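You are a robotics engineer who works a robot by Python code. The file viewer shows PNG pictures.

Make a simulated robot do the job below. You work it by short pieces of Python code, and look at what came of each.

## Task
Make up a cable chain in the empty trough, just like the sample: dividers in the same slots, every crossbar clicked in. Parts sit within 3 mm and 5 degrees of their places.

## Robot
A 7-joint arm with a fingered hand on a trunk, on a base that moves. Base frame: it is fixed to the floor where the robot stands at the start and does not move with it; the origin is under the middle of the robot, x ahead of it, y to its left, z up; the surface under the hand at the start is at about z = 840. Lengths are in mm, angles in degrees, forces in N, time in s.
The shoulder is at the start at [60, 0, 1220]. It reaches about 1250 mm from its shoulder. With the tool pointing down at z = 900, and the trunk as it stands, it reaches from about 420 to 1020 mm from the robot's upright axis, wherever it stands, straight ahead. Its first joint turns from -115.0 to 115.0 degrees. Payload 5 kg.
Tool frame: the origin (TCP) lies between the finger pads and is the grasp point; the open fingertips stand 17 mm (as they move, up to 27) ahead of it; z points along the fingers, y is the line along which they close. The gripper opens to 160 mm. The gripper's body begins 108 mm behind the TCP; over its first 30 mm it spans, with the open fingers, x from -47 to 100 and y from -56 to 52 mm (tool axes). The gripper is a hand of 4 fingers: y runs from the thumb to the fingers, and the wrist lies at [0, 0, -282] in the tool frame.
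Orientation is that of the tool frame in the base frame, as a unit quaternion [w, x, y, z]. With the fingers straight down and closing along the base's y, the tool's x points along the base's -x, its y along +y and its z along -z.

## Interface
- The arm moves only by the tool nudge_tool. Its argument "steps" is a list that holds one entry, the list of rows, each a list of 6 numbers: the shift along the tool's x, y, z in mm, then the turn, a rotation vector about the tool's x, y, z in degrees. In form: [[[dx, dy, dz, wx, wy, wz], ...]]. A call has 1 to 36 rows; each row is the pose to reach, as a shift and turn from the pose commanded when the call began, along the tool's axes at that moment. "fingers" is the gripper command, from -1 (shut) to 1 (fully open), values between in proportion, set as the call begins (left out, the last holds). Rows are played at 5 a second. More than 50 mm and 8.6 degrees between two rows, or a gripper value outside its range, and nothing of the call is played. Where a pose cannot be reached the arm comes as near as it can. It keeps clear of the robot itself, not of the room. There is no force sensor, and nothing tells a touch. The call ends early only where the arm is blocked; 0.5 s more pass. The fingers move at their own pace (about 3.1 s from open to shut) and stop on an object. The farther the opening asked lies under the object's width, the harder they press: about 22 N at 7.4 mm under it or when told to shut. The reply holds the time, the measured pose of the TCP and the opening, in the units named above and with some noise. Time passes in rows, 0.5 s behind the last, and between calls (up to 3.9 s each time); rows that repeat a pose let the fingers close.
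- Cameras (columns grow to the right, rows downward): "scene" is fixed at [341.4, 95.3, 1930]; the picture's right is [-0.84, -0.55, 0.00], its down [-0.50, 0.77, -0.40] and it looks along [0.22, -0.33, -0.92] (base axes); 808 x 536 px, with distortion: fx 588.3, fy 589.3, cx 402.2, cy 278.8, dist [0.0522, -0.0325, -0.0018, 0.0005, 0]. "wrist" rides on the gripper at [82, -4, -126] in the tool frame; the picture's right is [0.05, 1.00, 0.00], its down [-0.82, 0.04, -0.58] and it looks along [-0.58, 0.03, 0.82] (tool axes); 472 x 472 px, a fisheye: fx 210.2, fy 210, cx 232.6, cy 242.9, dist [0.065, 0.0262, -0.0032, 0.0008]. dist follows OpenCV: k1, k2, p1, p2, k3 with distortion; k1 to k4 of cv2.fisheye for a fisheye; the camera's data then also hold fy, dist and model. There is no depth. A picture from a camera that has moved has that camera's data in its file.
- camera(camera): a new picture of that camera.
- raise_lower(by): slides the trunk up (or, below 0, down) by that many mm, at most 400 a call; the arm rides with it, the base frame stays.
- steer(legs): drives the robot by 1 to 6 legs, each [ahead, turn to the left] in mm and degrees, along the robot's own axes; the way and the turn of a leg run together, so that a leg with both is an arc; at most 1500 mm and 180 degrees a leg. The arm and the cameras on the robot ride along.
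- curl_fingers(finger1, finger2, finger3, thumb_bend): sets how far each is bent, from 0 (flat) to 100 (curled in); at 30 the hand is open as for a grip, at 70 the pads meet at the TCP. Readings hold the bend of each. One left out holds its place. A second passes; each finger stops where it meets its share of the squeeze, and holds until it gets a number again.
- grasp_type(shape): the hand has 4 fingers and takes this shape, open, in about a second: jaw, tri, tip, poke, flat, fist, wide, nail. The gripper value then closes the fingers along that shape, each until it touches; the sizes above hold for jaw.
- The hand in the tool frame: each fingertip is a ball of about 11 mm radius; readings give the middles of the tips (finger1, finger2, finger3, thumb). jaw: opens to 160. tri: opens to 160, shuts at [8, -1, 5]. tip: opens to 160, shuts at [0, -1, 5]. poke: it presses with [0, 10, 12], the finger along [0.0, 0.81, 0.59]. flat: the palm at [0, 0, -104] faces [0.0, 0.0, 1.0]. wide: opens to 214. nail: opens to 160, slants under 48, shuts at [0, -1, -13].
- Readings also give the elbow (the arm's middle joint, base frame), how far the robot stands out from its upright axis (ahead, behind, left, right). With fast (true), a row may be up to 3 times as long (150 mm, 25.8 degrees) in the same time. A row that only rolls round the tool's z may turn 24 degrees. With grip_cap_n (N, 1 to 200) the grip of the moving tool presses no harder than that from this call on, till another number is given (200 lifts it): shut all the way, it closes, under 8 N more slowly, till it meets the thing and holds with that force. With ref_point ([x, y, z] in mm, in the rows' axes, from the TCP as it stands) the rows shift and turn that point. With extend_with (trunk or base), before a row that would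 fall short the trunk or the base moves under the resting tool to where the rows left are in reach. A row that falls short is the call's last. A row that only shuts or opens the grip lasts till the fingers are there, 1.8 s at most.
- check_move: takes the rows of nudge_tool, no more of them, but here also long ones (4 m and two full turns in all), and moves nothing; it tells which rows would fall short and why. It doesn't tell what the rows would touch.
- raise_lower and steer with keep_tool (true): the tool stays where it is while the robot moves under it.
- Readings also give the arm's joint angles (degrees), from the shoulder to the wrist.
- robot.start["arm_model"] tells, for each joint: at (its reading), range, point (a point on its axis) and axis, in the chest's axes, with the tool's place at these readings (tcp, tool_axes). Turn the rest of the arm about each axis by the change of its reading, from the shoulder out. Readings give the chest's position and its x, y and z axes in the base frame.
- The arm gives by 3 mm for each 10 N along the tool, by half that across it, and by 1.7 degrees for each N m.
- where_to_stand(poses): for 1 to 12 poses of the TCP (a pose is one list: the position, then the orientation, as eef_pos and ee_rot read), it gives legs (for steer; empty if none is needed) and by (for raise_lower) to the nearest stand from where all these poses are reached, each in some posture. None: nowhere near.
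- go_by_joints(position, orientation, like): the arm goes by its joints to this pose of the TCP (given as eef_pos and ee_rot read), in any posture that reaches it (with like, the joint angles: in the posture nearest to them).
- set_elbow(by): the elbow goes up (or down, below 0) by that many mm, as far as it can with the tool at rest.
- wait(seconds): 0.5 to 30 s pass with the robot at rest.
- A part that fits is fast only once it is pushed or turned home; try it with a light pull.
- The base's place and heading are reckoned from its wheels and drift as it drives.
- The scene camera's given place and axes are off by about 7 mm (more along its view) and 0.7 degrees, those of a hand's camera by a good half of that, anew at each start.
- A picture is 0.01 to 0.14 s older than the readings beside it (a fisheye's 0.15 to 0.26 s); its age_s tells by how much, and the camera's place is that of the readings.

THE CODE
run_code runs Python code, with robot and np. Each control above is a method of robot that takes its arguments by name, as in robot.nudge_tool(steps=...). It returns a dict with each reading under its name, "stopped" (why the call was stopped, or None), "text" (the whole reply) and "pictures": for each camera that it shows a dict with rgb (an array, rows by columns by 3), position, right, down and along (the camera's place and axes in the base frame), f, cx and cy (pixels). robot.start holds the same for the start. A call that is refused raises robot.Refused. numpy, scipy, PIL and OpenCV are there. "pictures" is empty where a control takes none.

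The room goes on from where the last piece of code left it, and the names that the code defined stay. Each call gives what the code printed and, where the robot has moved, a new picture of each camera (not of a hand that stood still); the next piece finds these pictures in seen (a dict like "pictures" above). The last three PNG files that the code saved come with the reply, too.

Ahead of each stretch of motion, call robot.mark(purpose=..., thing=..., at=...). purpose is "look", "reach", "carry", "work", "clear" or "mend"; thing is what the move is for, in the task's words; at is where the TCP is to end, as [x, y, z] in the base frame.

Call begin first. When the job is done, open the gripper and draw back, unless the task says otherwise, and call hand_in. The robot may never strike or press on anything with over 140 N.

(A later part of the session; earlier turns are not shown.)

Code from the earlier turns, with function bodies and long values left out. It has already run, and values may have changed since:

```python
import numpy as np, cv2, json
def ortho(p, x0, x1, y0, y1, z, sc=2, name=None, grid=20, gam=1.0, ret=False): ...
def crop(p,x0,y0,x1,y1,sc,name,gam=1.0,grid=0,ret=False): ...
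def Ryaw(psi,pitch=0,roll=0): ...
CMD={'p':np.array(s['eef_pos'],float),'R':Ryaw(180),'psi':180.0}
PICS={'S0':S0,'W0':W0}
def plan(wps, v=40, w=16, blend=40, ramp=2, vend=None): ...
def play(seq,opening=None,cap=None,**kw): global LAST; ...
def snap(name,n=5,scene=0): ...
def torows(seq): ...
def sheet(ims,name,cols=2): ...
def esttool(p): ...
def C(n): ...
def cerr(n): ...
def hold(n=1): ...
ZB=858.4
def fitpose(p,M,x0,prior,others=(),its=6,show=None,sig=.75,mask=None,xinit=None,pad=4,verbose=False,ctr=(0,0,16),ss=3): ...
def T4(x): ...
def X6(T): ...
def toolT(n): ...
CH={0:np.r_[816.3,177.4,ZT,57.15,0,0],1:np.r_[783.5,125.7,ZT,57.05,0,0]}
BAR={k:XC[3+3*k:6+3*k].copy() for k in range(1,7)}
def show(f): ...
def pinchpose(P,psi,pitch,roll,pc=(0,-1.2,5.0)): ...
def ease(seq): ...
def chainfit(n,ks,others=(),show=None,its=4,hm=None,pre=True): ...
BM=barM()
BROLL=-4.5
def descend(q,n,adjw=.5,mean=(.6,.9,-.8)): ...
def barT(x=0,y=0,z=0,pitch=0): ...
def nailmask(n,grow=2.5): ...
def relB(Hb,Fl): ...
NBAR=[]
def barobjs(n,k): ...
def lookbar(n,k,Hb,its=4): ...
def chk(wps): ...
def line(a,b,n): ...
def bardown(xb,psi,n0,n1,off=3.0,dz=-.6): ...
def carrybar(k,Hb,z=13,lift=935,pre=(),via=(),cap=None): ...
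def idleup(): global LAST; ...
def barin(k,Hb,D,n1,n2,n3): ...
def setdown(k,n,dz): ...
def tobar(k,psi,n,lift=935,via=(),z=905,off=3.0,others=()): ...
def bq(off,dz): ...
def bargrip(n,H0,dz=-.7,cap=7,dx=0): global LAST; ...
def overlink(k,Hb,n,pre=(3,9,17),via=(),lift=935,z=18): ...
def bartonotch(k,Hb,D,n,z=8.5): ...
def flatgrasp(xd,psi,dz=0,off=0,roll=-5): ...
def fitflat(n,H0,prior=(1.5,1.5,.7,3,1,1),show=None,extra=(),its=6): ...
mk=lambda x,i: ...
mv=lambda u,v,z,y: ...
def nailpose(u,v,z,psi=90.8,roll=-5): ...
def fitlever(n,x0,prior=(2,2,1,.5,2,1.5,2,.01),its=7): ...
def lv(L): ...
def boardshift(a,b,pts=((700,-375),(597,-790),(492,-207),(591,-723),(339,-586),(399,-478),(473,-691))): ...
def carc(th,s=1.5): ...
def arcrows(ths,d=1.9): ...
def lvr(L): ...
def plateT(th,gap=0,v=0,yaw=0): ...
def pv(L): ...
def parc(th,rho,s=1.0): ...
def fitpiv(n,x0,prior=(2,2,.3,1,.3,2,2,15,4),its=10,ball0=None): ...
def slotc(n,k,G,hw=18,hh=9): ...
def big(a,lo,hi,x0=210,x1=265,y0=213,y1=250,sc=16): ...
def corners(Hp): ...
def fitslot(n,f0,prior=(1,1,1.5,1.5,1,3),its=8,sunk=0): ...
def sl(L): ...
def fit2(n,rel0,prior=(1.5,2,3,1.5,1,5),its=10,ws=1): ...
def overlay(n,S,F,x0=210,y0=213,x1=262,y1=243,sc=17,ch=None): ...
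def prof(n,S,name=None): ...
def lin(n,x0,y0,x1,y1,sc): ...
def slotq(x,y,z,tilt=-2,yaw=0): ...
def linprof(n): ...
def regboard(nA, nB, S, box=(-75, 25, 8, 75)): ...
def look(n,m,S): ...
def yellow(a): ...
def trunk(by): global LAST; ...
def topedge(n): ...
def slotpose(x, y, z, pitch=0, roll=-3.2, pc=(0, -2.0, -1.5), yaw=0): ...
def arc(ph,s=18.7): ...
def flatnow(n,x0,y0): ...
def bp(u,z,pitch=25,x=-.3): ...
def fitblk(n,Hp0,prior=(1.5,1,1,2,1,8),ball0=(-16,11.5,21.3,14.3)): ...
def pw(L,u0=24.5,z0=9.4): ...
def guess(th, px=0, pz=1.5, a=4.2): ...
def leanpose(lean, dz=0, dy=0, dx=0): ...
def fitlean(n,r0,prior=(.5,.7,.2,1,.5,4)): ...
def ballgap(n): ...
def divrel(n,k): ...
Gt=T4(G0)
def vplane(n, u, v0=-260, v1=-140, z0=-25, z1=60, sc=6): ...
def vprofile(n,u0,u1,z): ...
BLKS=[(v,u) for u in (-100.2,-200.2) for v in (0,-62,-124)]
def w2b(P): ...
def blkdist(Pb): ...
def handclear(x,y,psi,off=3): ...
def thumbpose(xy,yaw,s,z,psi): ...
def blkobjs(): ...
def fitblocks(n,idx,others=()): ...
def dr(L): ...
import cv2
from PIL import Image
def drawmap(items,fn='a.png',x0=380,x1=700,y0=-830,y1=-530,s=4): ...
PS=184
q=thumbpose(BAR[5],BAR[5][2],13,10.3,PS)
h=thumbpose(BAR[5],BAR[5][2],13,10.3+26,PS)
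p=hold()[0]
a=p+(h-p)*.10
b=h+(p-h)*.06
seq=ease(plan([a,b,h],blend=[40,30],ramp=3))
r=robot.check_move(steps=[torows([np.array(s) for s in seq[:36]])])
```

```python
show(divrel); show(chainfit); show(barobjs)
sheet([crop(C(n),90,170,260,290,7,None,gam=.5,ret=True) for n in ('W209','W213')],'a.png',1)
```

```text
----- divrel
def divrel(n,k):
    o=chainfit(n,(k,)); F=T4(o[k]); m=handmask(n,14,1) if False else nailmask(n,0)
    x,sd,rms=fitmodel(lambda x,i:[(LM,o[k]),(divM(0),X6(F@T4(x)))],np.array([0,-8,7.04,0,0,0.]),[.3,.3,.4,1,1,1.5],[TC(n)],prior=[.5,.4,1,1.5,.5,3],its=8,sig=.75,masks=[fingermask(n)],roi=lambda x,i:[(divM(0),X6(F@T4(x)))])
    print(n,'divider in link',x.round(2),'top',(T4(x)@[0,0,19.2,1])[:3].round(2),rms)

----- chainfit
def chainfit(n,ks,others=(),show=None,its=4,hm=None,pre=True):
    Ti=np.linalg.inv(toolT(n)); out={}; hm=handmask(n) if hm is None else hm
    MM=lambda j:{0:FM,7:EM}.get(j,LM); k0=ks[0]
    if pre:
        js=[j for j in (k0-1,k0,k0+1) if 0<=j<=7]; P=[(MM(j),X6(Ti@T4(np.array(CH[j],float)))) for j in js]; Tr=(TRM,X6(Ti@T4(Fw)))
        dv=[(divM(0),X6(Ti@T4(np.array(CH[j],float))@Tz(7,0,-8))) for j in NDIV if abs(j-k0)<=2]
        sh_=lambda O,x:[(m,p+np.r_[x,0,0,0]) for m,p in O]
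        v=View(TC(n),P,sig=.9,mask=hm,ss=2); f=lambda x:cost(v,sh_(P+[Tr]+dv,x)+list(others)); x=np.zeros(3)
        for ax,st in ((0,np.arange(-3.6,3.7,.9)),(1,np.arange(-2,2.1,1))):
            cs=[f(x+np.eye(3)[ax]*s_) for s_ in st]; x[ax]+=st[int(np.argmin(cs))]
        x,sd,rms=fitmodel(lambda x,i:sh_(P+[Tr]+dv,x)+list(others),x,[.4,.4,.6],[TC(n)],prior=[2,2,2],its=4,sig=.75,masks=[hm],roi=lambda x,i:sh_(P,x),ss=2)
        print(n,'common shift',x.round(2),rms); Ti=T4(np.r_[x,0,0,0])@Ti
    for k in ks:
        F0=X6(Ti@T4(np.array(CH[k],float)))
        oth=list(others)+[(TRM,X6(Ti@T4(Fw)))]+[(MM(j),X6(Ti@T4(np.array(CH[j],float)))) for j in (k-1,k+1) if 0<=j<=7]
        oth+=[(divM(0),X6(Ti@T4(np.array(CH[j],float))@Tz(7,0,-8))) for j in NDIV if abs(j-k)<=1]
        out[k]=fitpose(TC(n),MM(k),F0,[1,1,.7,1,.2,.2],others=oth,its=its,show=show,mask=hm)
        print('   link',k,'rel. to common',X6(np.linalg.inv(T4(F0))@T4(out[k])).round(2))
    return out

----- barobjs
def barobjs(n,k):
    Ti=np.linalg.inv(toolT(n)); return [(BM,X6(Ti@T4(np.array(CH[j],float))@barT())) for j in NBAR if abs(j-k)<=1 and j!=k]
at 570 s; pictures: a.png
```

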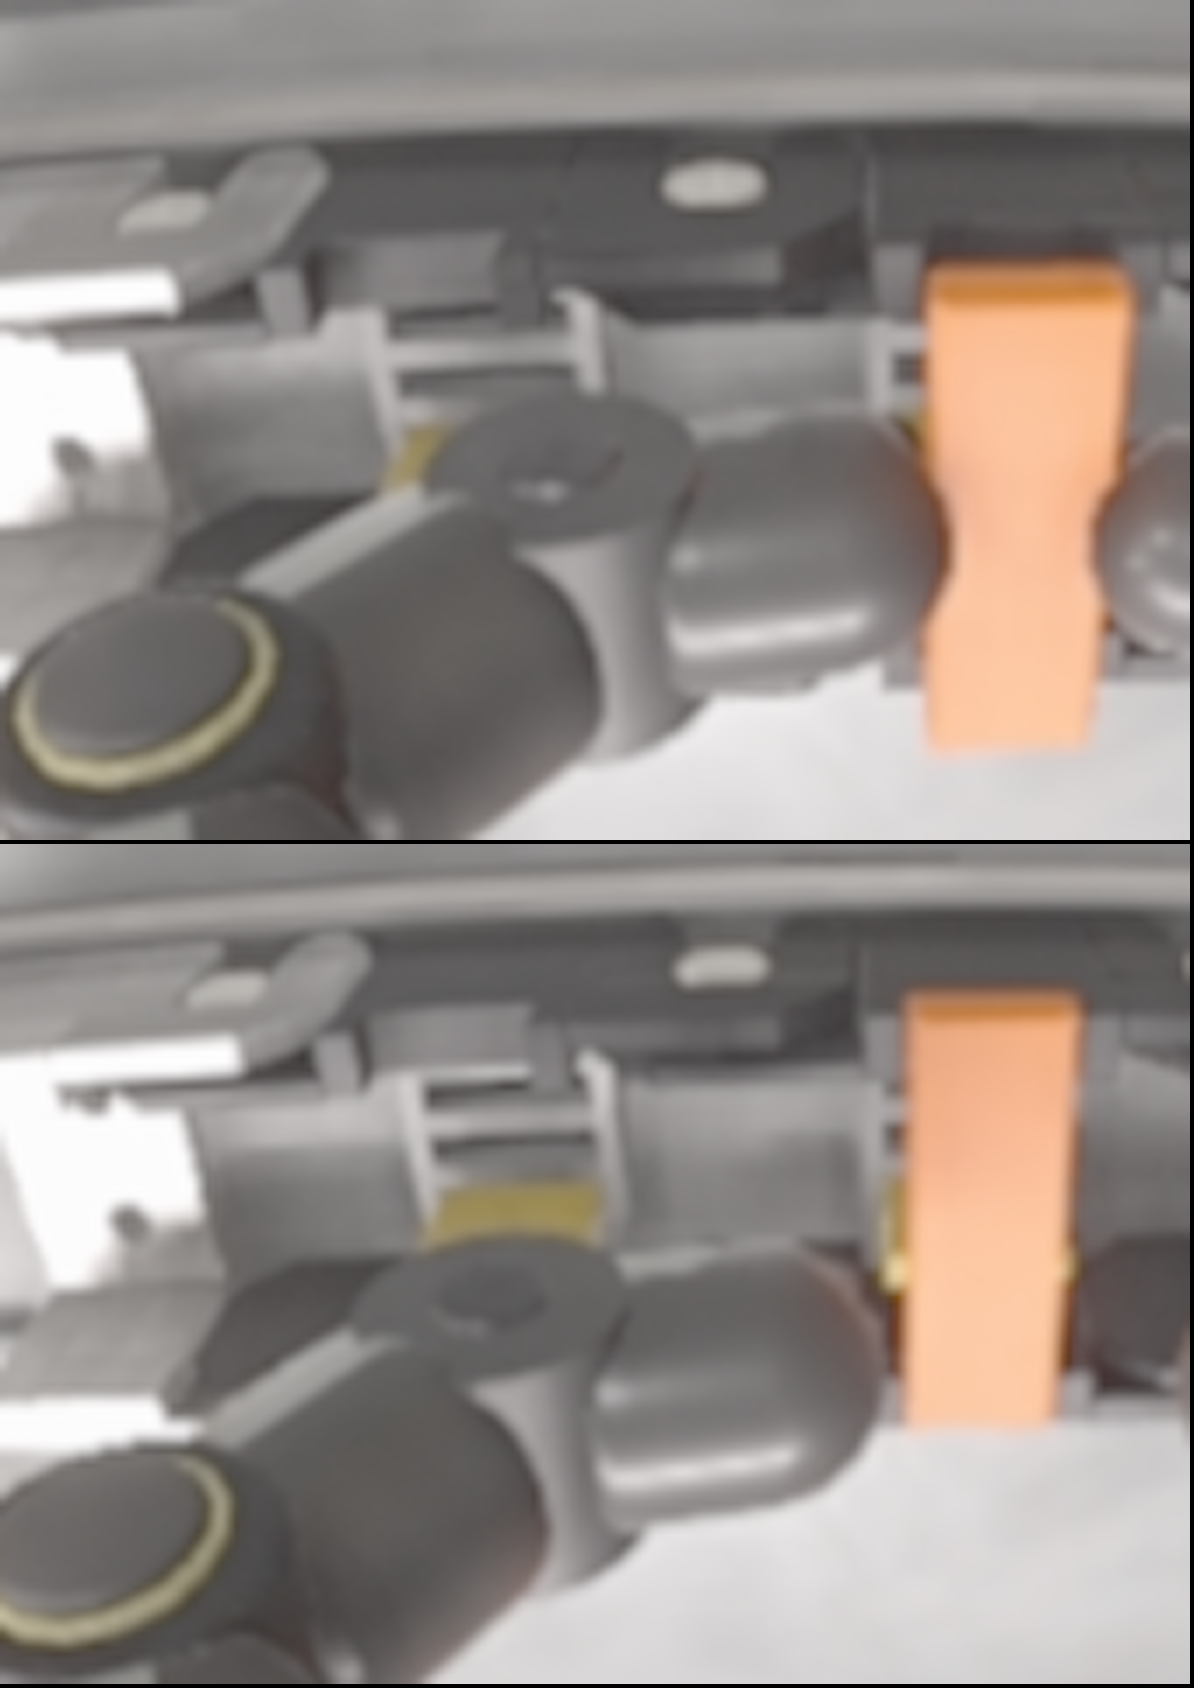

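```python
play(seq)
n='W214'; snap(n,8,scene=8); cerr(n); sh=[]
xb=fitpose(C(n),BM,np.array([BAR[5][0],BAR[5][1],ZB,BAR[5][2],0,0]),[3,3,.01,4,.01,.01],its=7,show=sh,mask=nailmask(n),ctr=(0,0,7),others=blkobjs()[2:3])
sheet(sh,'a.png',1); print(xb)
```

```text
t 574.1 pos [489.0, -669.9, 893.6] cmd [ 490.3 -671.   894.6] psi 184.0 err [-1.3  1.1 -1. ] roterr [ 0.14 -0.03 -0.13] open 28.3 stopped None
   tips [[30.4, 124.0, -15.5], [-0.2, 24.1, -11.6], [-30.2, 124.9, -14.2], [0.8, -27.6, -13.3]] J [66.6, 58.3, 14.8, 74.6, -13.3, 52.7, -143.8] chestz 1217.9
W214 est-cmd [-1.05  1.31 -1.38] cam [-0.8  1.5 -1.7] read [-1.3  1.1 -1. ] rot(world) [-0.13 -0.06 -0.02]
fit [ 479.86 -693.41  858.4     2.94   -0.      0.  ] sd [0.26 0.07 0.01 0.23 0.01 0.01] rms 5.06 0.137
[ 479.86285876 -693.40690251  858.39980104    2.93957723   -0.0000622     0.0000376 ]
at 574 s; pictures: scene, wrist, a.png
```

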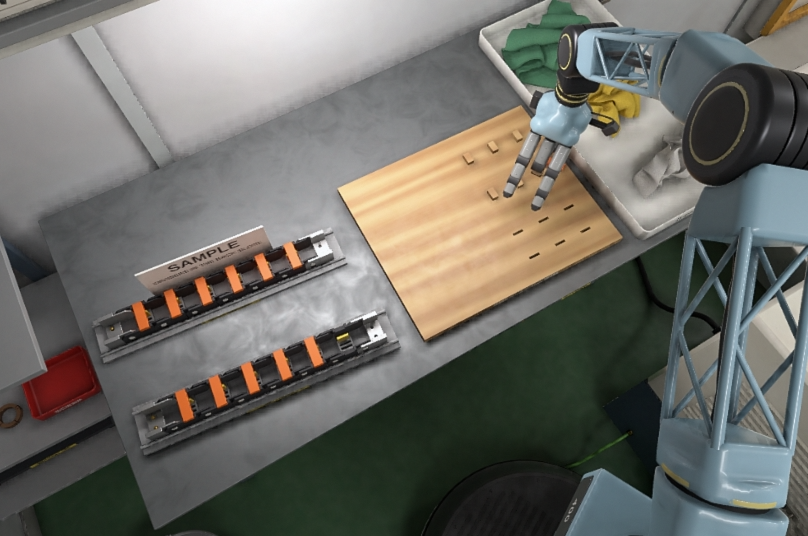

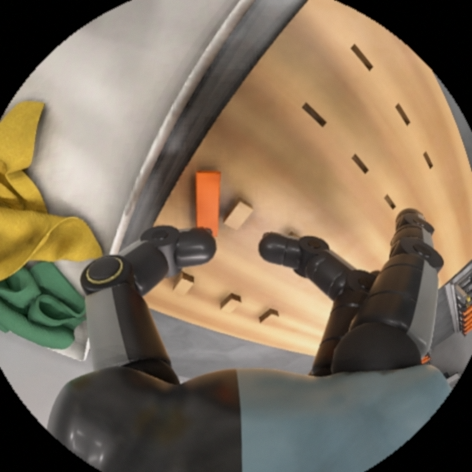

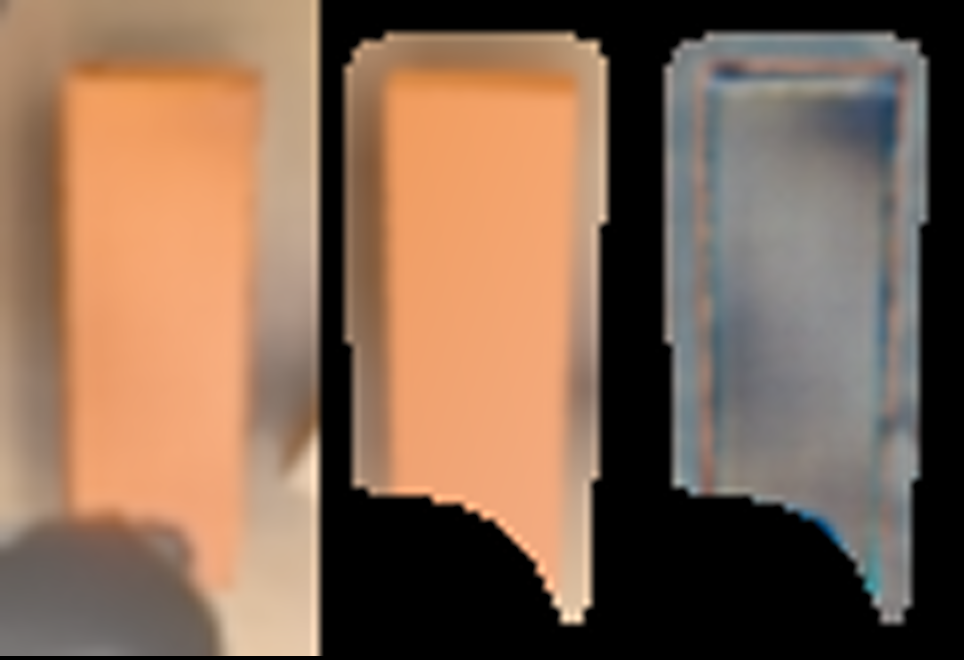

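```python
g=fitblocks('W214',[1,2,3,4,5],others=[(BM,xb)])
crop(PICS['SW214'],270,295,410,400,9,'b.png',gam=.7)
crop(PICS['SW214'],80,210,410,460,4,'c.png',gam=.7)
```

```text
W214 blocks rel. expected [ 0.71  0.21 -0.11 -0.05  0.16 -0.03] [0.14 0.14 0.31 0.04 0.08 0.08] [4.65]
at 574 s; pictures: a.png, b.png, c.png
```

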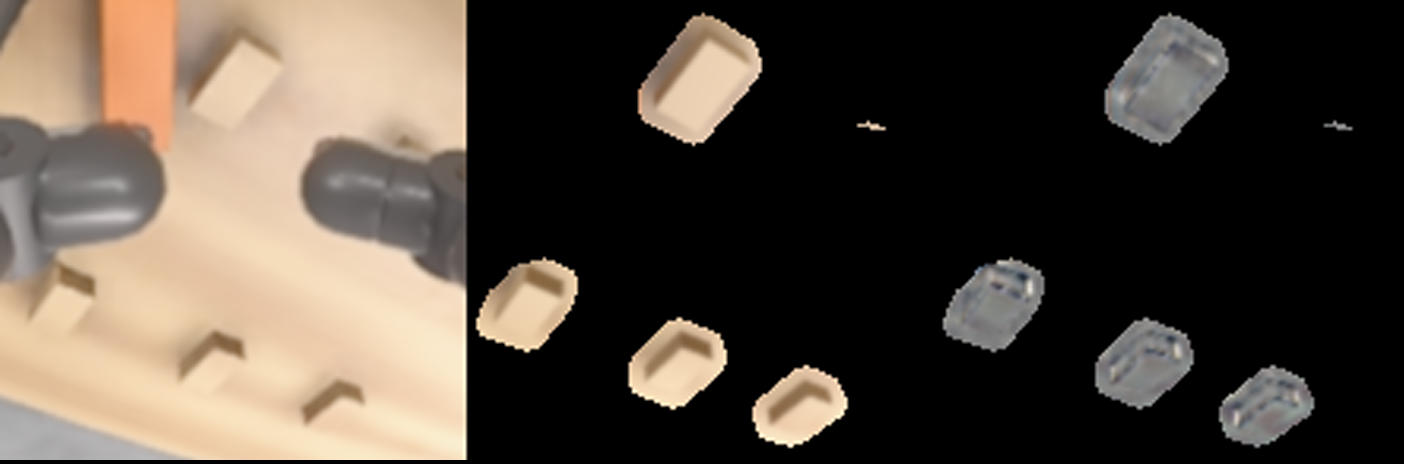

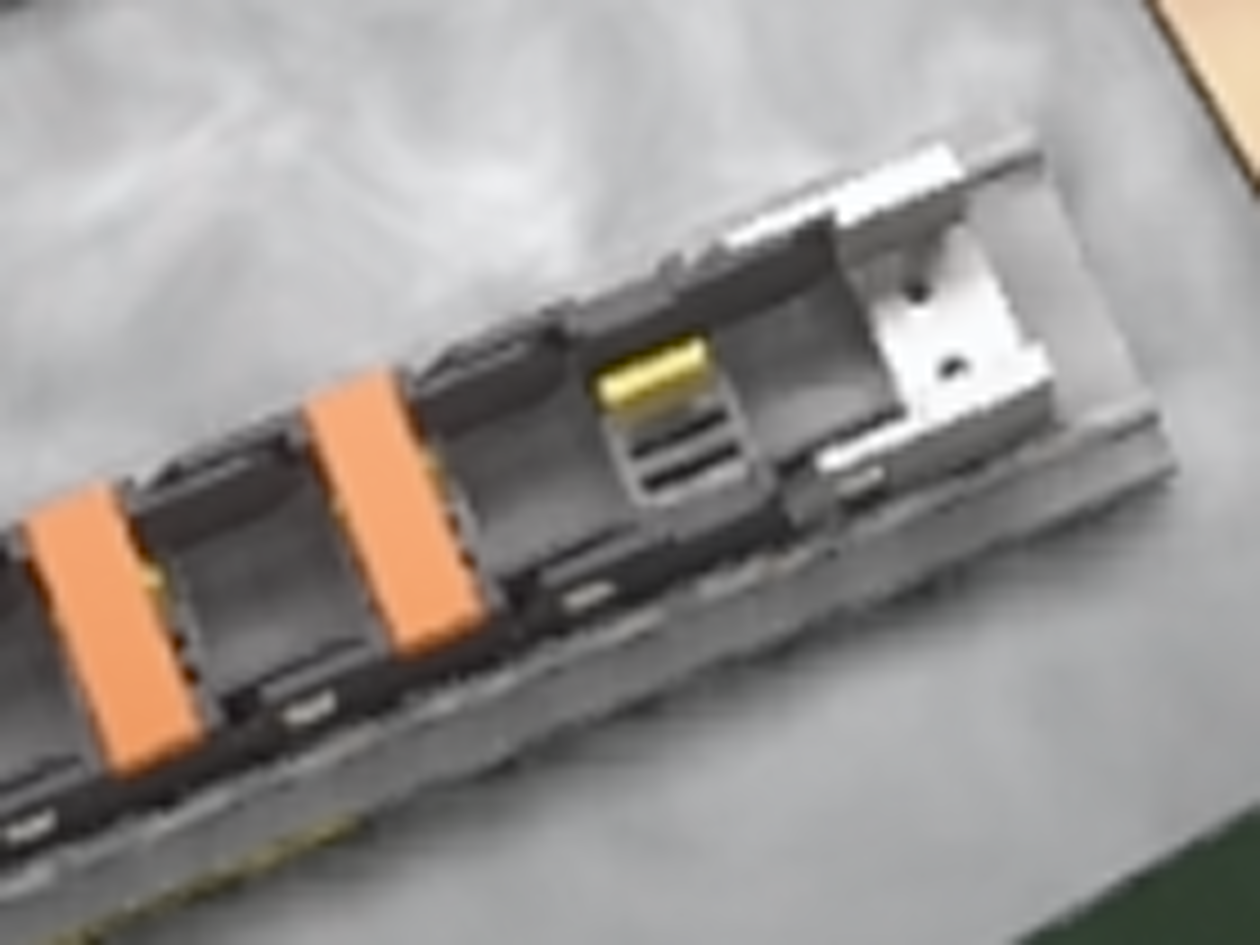

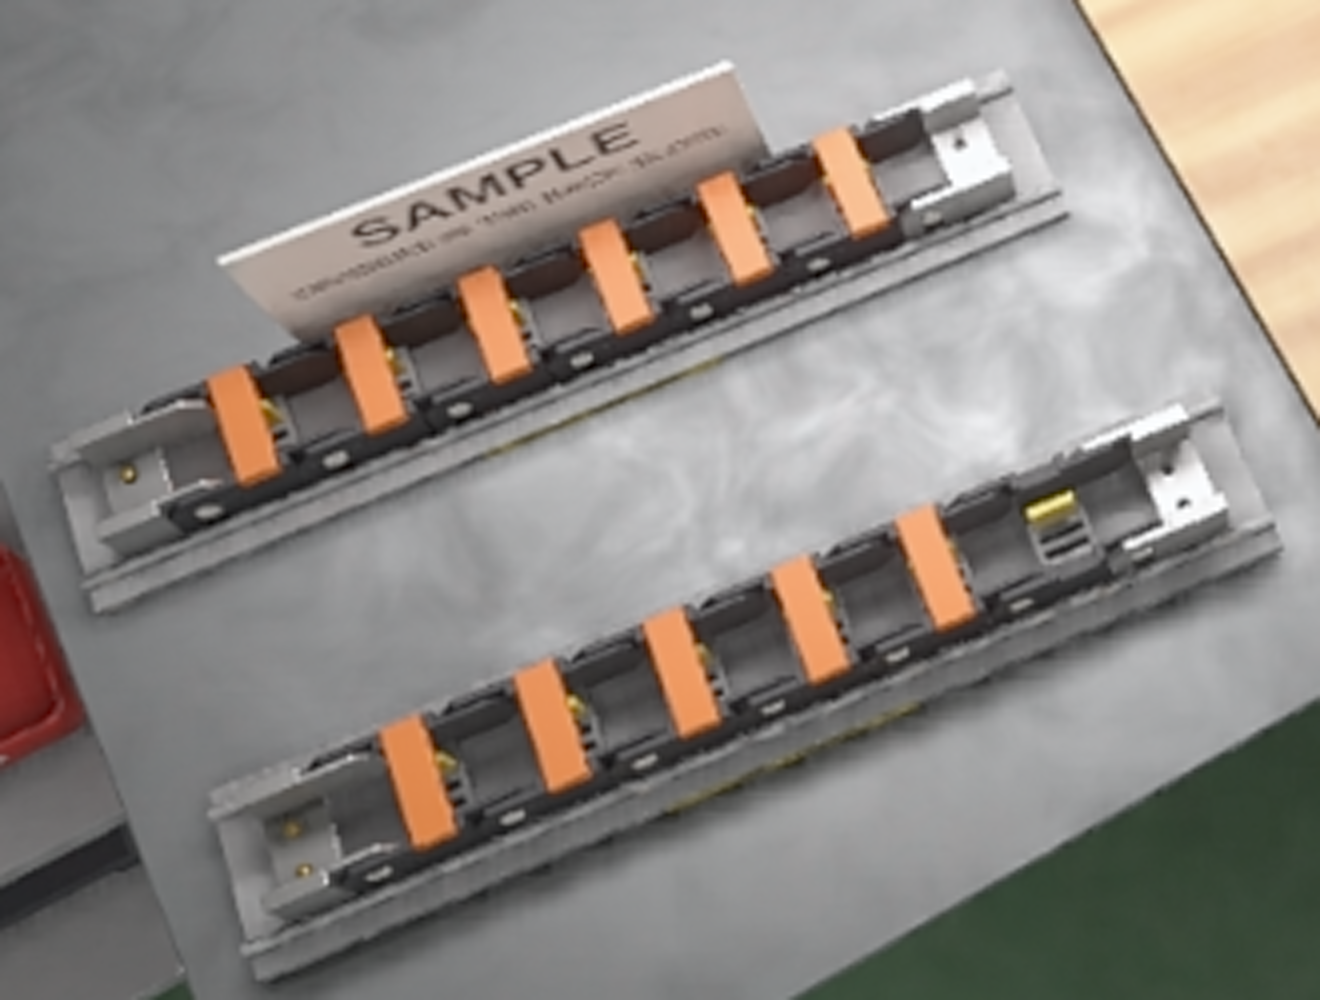

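```python
print([k for k in PICS if k.startswith('S')])
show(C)
def ytop(n,k):
    c=C(n); im=PICS[n]['rgb'].astype(float)
    F=T4(np.array(CH[k],float)); 
    return c
print(type(C('SW214')), C('SW214').keys() if hasattr(C('SW214'),'keys') else dir(C('SW214')))
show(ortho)
sheet([crop(PICS[n],290,310,400,385,9,None,gam=.7,ret=True) for n in ('SW192','SW214')],'a.png',1)
```

```text
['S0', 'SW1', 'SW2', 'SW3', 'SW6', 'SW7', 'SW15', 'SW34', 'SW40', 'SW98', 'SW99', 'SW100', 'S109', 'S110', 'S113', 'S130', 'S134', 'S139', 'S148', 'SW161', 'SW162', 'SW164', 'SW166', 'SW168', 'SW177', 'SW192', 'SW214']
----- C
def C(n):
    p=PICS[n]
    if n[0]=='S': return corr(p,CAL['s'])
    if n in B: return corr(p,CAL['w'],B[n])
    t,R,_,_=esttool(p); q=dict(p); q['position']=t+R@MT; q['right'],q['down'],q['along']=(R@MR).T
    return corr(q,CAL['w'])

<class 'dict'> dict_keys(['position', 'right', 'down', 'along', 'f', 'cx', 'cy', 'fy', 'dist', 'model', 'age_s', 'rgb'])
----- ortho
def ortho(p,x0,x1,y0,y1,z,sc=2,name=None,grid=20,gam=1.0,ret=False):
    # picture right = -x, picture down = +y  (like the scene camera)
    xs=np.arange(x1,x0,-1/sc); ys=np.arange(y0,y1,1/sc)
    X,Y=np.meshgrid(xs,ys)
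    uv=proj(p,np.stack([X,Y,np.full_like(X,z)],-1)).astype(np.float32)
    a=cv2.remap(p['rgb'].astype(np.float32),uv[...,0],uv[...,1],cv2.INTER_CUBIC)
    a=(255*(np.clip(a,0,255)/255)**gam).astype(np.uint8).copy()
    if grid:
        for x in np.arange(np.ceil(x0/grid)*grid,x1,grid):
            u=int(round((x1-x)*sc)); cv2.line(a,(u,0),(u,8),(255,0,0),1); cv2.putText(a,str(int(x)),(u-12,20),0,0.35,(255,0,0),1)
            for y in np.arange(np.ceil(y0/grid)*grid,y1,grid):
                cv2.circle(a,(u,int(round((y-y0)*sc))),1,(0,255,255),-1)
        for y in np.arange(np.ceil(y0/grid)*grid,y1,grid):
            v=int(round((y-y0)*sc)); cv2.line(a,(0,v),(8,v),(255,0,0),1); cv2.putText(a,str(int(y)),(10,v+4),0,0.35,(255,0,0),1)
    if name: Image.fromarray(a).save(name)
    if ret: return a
at 574 s; pictures: a.png
```

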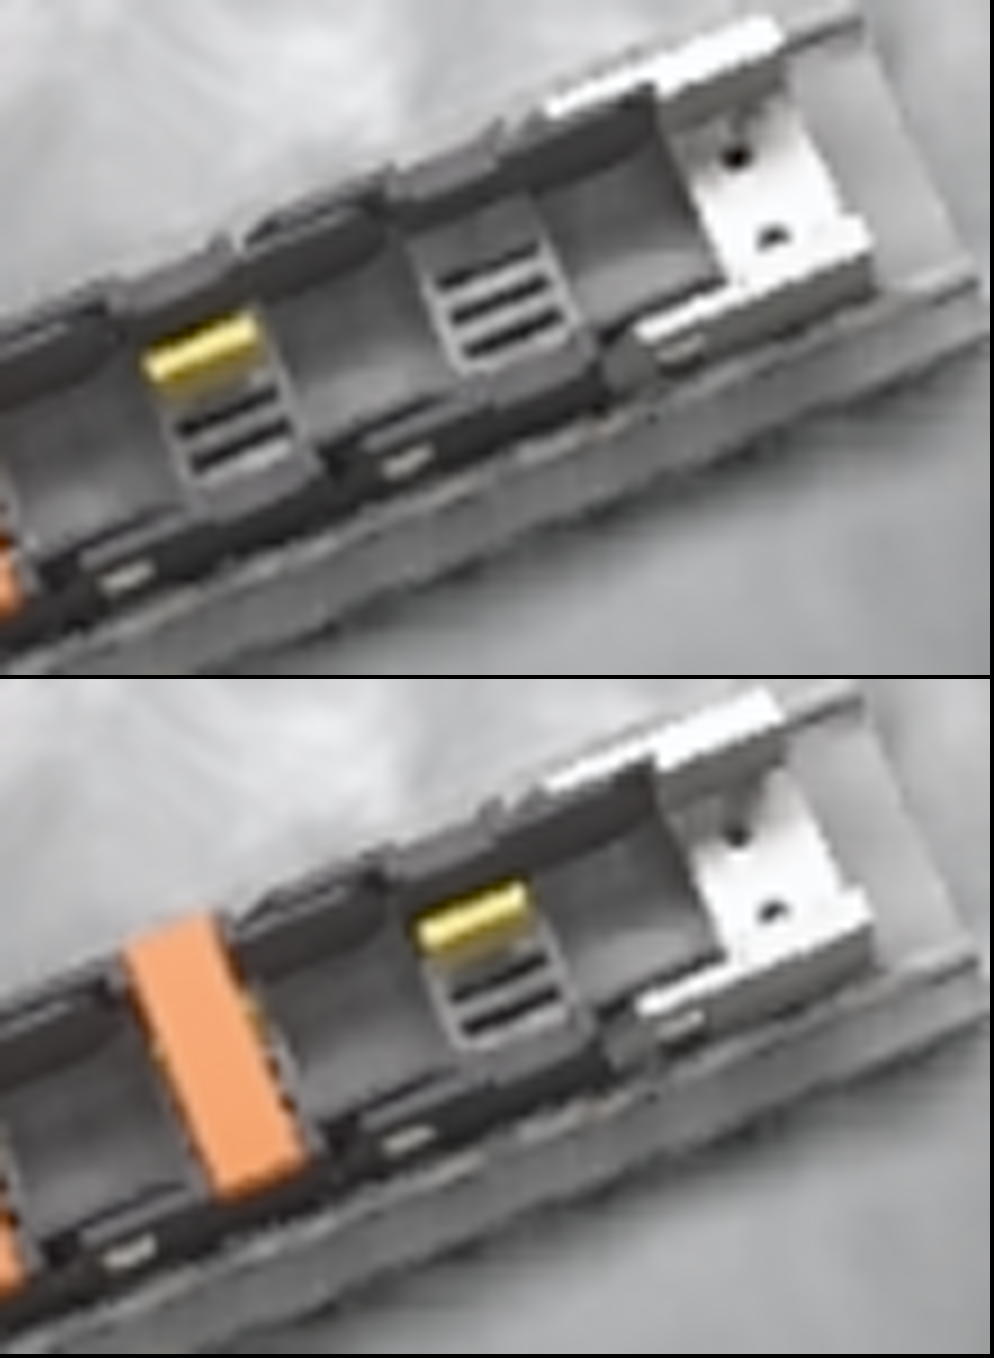

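```python
print(np.round(handclear(529.6,-682,197),1),np.round(handclear(528.4,-683.5,197),1),np.round(handclear(528.4,-683.5,199),1))
q=thumbpose(xb,xb[3],13,10.3,183.5); e=esttool(PICS['W214'])[0]-CMD['p']; q[:2]-=.6*e[:2]+.4*np.array([.3,1.2]); q[2]=869.95
m=q.copy(); m[2]+=14
play(plan([m,q+[0,0,2,0,0,0]],v=14,blend=8,ramp=1)+[q,q,q])
n='W215'; snap(n,8); cerr(n); sh=[]
x2=fitpose(C(n),BM,xb,[2,2,1,3,.01,.01],its=6,show=sh,mask=nailmask(n),ctr=(0,0,7),others=blkobjs()[2:3])
print('thumb contact',(toolT(n)@[0,-23.5,-1.9,1])[:3].round(2),'bar in tool',X6(np.linalg.inv(toolT(n))@T4(x2)).round(2))
crop(C(n),130,150,330,300,6,'a.png',gam=.7)
```

```text
[ 9.6 10.1  1.  31.7] [11.2  8.6  2.7 29.8] [ 9.8  7.8  6.7 31.2]
t 575.4 pos [491.4, -669.7, 868.6] cmd [ 491.9 -670.5  870. ] psi 183.5 err [-0.5  0.8 -1.4] roterr [0.25 0.1  0.06] open 28.3 stopped None
   tips [[30.4, 124.0, -15.5], [-0.2, 24.1, -11.6], [-30.2, 124.9, -14.2], [0.8, -27.6, -13.3]] J [66.2, 60.2, 14.4, 74.0, -13.5, 51.2, -143.1] chestz 1218.0
W215 est-cmd [-0.26  1.42 -0.96] cam [-0.   2.1 -0.6] read [-0.5  0.8 -1.4] rot(world) [-0.28 -0.03 -0.04]
fit [ 479.8  -692.42  857.43    3.73    0.      0.  ] sd [0.26 0.07 0.62 0.27 0.01 0.01] rms 10.19 0.293
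thumb contact [ 490.23 -645.52  868.83] bar in tool [  13.25   23.4    -9.87 -179.72    0.03   -4.22]
at 575 s; pictures: scene, wrist, a.png
```

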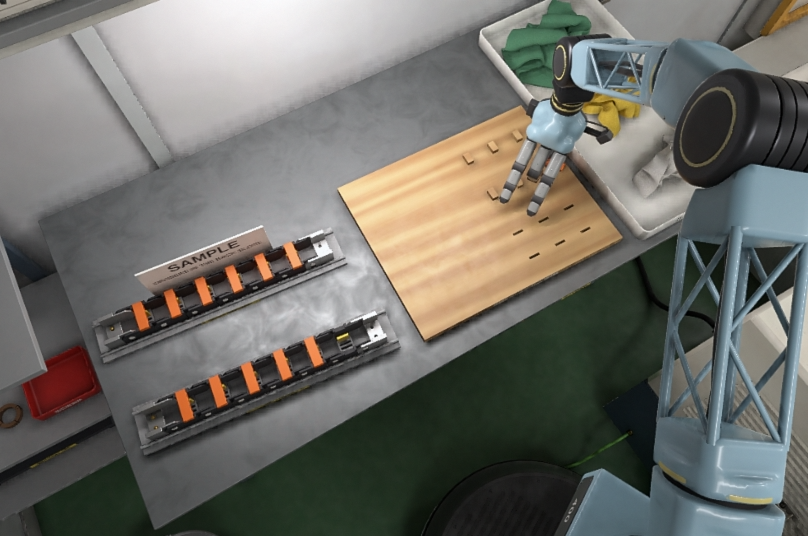

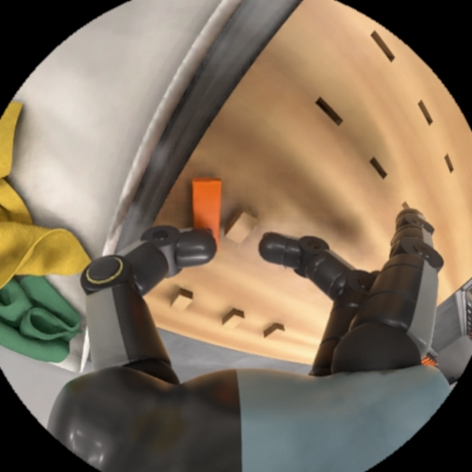

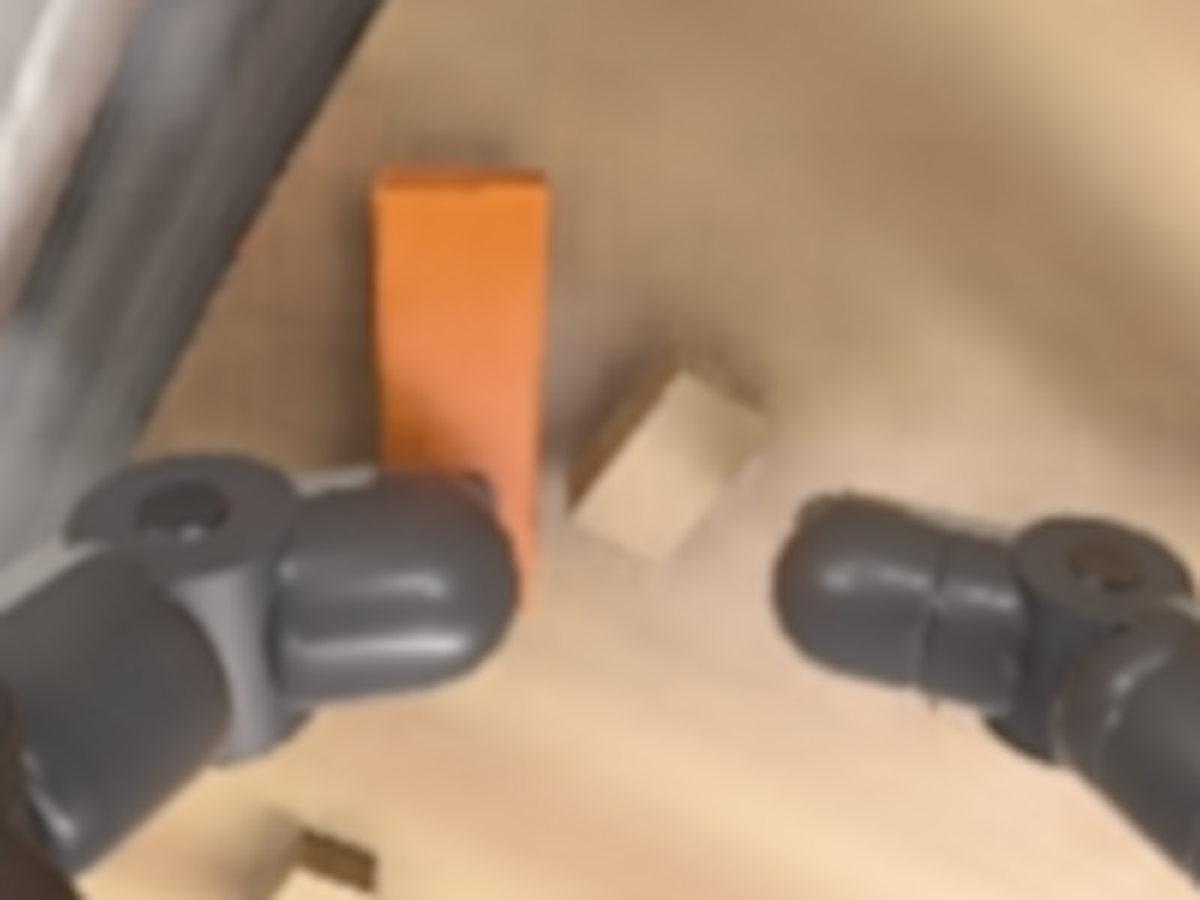

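```python
q0=hold()[0]; PC=np.array([0,-23.5,-1.9]); P0=q0[:3]+Ryaw(*q0[3:6])@PC; print(P0)
def dragpose(dx,dy,dz,dpsi): return pinchpose(P0+[dx,dy,dz],q0[3]+dpsi,0,BROLL,pc=PC)
qe=dragpose(49,13.5,-1.2,15)
robot.mark(purpose='work',thing='crossbar',at=[round(float(v),1) for v in qe[:3]])
play([dragpose(0,0,-.8,0),dragpose(.5,0,-1.2,0)]+[dragpose(s,-.02*s,-1.2,0) for s in (3,7.5,13,18.5,22.5,24)])
n='W216'; snap(n,8); cerr(n); sh=[]
x3=fitpose(C(n),BM,x2*[1,1,0,1,0,0]+[24,0,ZB,0,0,0],[4,2,1,3,.01,.01],its=7,show=sh,mask=nailmask(n),ctr=(0,0,7),others=blkobjs()[2:3])
print('bar in tool',X6(np.linalg.inv(toolT(n))@T4(x3)).round(2))
crop(C(n),130,150,330,300,6,'a.png',gam=.7)
```

```text
[ 493.35366771 -694.00565682  870.00035418]
t 577.5 pos [514.9, -670.5, 870.3] cmd [ 515.9 -671.   868.8] psi 183.5 err [-1.   0.5  1.5] roterr [ 0.26 -0.02  0.06] open 27.4 stopped None
   tips [[30.4, 124.0, -15.5], [-0.2, 24.1, -11.6], [-30.2, 124.9, -14.2], [-0.2, -25.4, -14.1]] J [64.6, 61.5, 14.5, 71.1, -13.5, 52.7, -141.9] chestz 1217.9
W216 est-cmd [-0.95  0.44  1.24] cam [-0.9  0.4  0.9] read [-1.   0.5  1.5] rot(world) [-0.31 -0.05 -0.13]
fit [ 502.9  -692.89  859.22    3.85   -0.     -0.  ] sd [0.3  0.09 0.55 0.27 0.01 0.01] rms 9.79 0.273
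bar in tool [  13.37   22.36   -9.16 -179.52    0.07   -4.18]
at 577 s; pictures: scene, wrist, a.png
```

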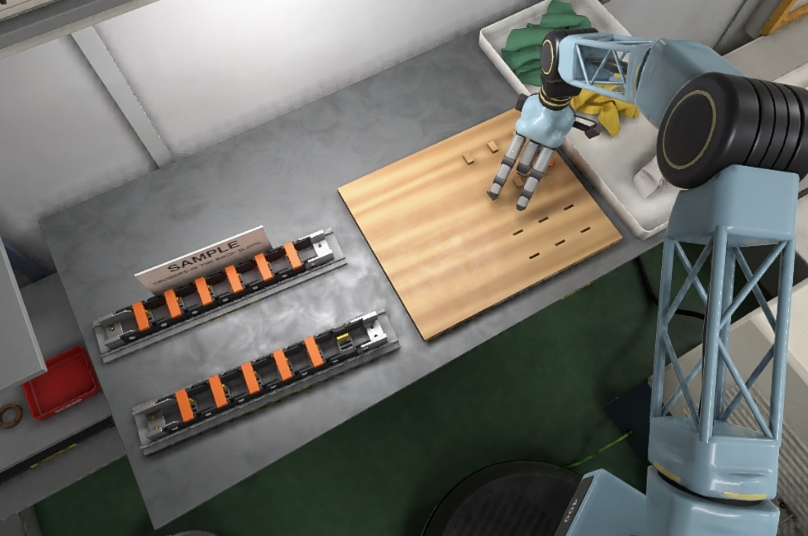

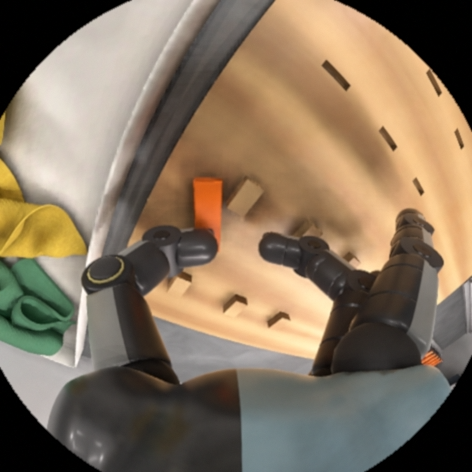

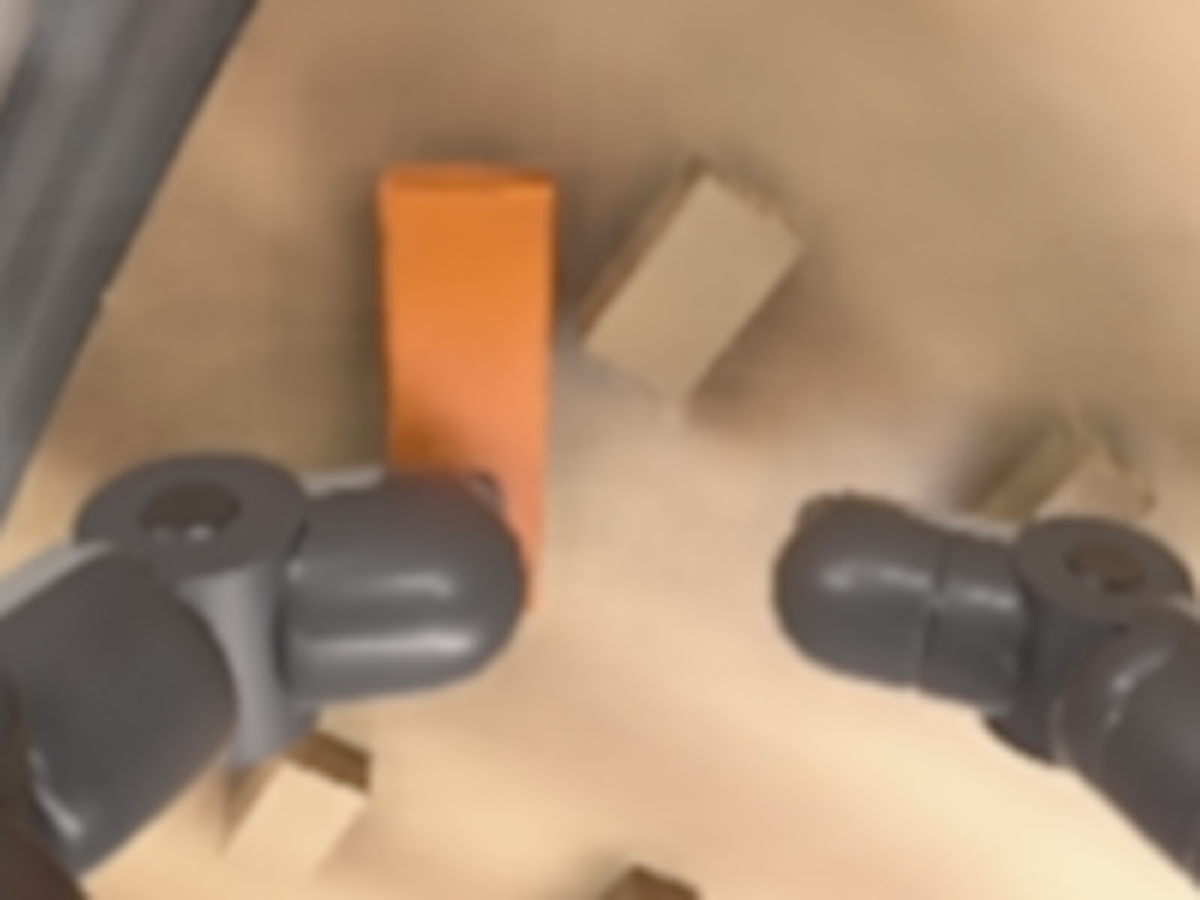

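```python
fr=[.08,.22,.4,.58,.76,.91,1.0,1.0]
play([dragpose(24+25*f,-.48+13.3*f,-1.0,15*min(1,f*1.05)) for f in fr])
n='W217'; snap(n,8); cerr(n); sh=[]
x4=fitpose(C(n),BM,np.array([528.4,-682.6,ZB,18.5,0,0]),[4,3,1,6,.01,.01],its=8,show=sh,mask=nailmask(n),ctr=(0,0,7),others=blkobjs()[2:3])
print('bar in tool',X6(np.linalg.inv(toolT(n))@T4(x4)).round(2)); print(np.round(handclear(x4[0],x4[1],180+x4[3]),1))
crop(C(n),130,150,330,300,6,'a.png',gam=.7)
```

```text
t 579.5 pos [535.7, -658.5, 867.5] cmd [ 534.9 -658.8  869. ] psi 198.5 err [ 0.8  0.3 -1.5] roterr [-0.04  0.07  0.18] open 28.3 stopped None
   tips [[30.4, 124.0, -15.5], [-0.2, 24.1, -11.6], [-30.2, 124.9, -14.2], [-0.2, -26.8, -13.9]] J [64.1, 62.5, 17.3, 70.0, -17.3, 54.3, -152.7] chestz 1217.9
W217 est-cmd [ 0.29  0.73 -1.47] cam [-0.3  1.1 -1.5] read [ 0.8  0.3 -1.5] rot(world) [-0.02  0.   -0.23]
fit [ 535.18 -682.98  854.95   18.23    0.     -0.  ] sd [0.45 0.2  0.82 0.47 0.01 0.01] rms 14.92 0.545
bar in tool [  7.78  24.54 -10.65 179.95  -0.01  -4.48]
[ 4.2 12.5 -1.3 34.3]
at 580 s; pictures: scene, wrist, a.png
```

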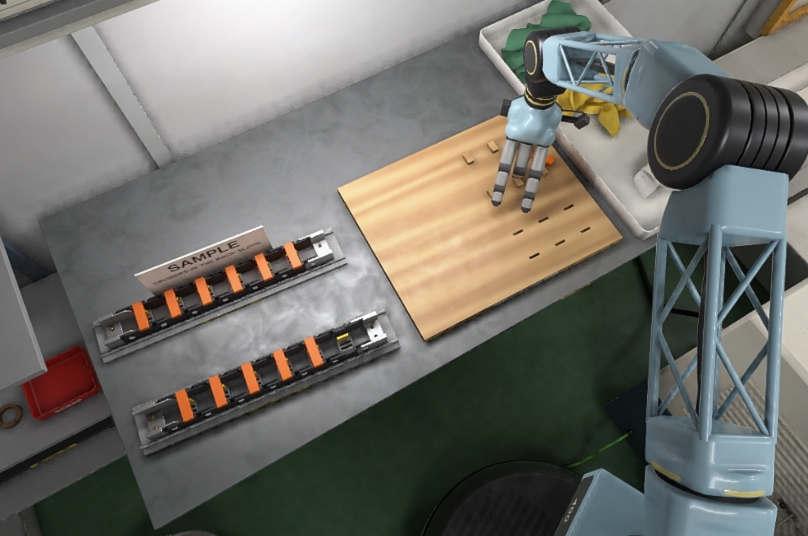

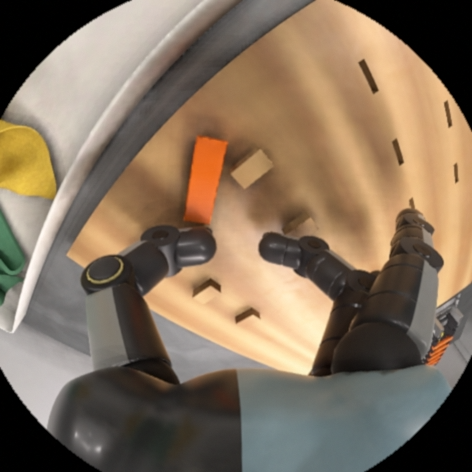

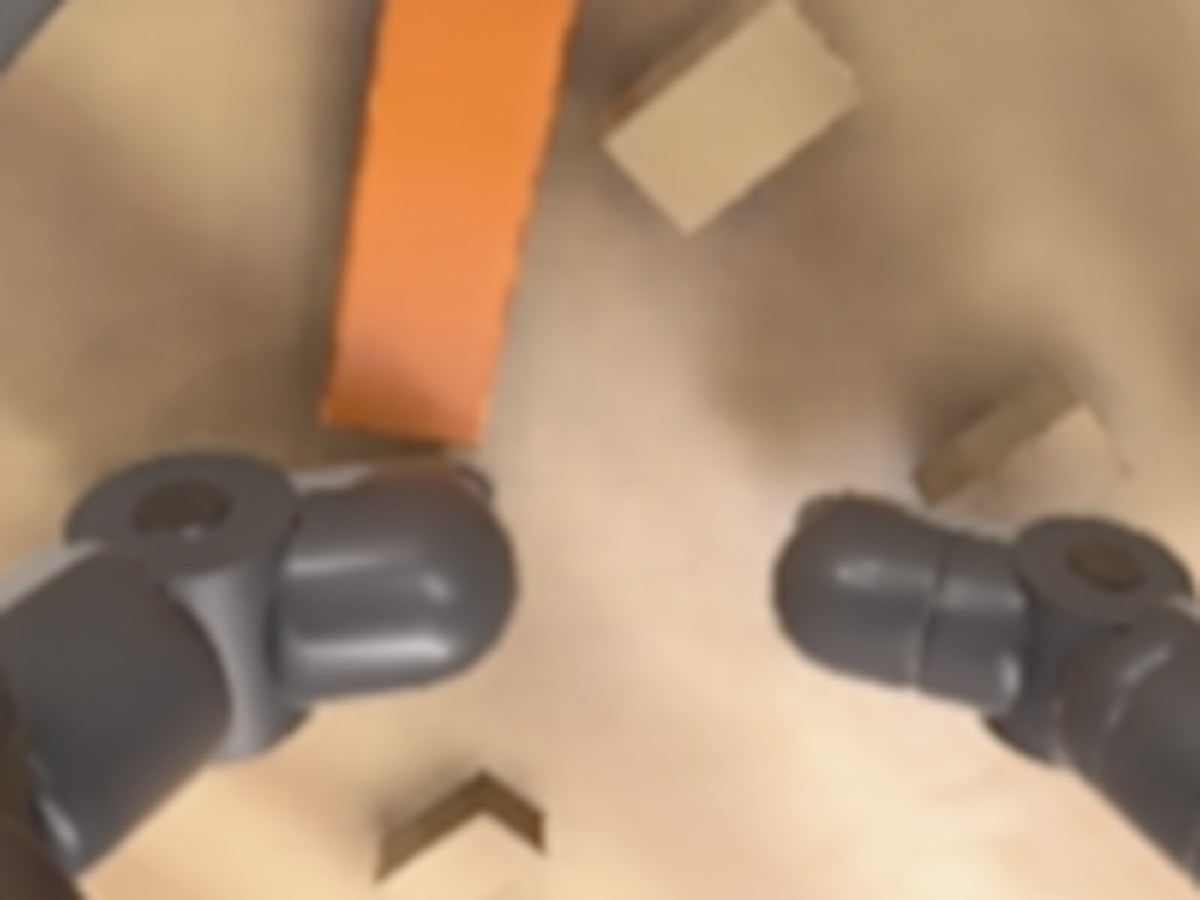

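```python
n='W217'; sh=[]
x4=fitpose(C(n),BM,np.array([503,-692,ZB,9,0,0]),[6,4,.6,8,.01,.01],its=10,show=sh,mask=nailmask(n),ctr=(0,0,7),others=blkobjs()[2:3])
sheet(sh,'b.png',1)
print('bar in tool',X6(np.linalg.inv(toolT(n))@T4(x4)).round(2))
g=fitblocks('W217',[1,2,3,4,5],others=[(BM,x4)])
g=fitblocks('W216',[1,2,3,4,5],others=[(BM,x3)])
crop(C(n),150,110,330,270,7,'c.png',gam=.7)
```

```text
fit [ 504.36 -693.45  855.69    8.15    0.     -0.  ] sd [0.13 0.05 0.32 0.16 0.01 0.01] rms 10.85 0.299
bar in tool [ 40.33  24.76  -9.88 169.91  -0.79  -4.41]
W217 blocks rel. expected [ 0.02  0.25  1.35 -0.11  0.1   0.06] [0.14 0.09 0.28 0.04 0.1  0.08] [4.87]
W216 blocks rel. expected [-0.96  0.24  2.11 -0.11  0.15  0.08] [0.12 0.14 0.27 0.05 0.08 0.08] [4.58]
at 580 s; pictures: b.png, a.png, c.png
```

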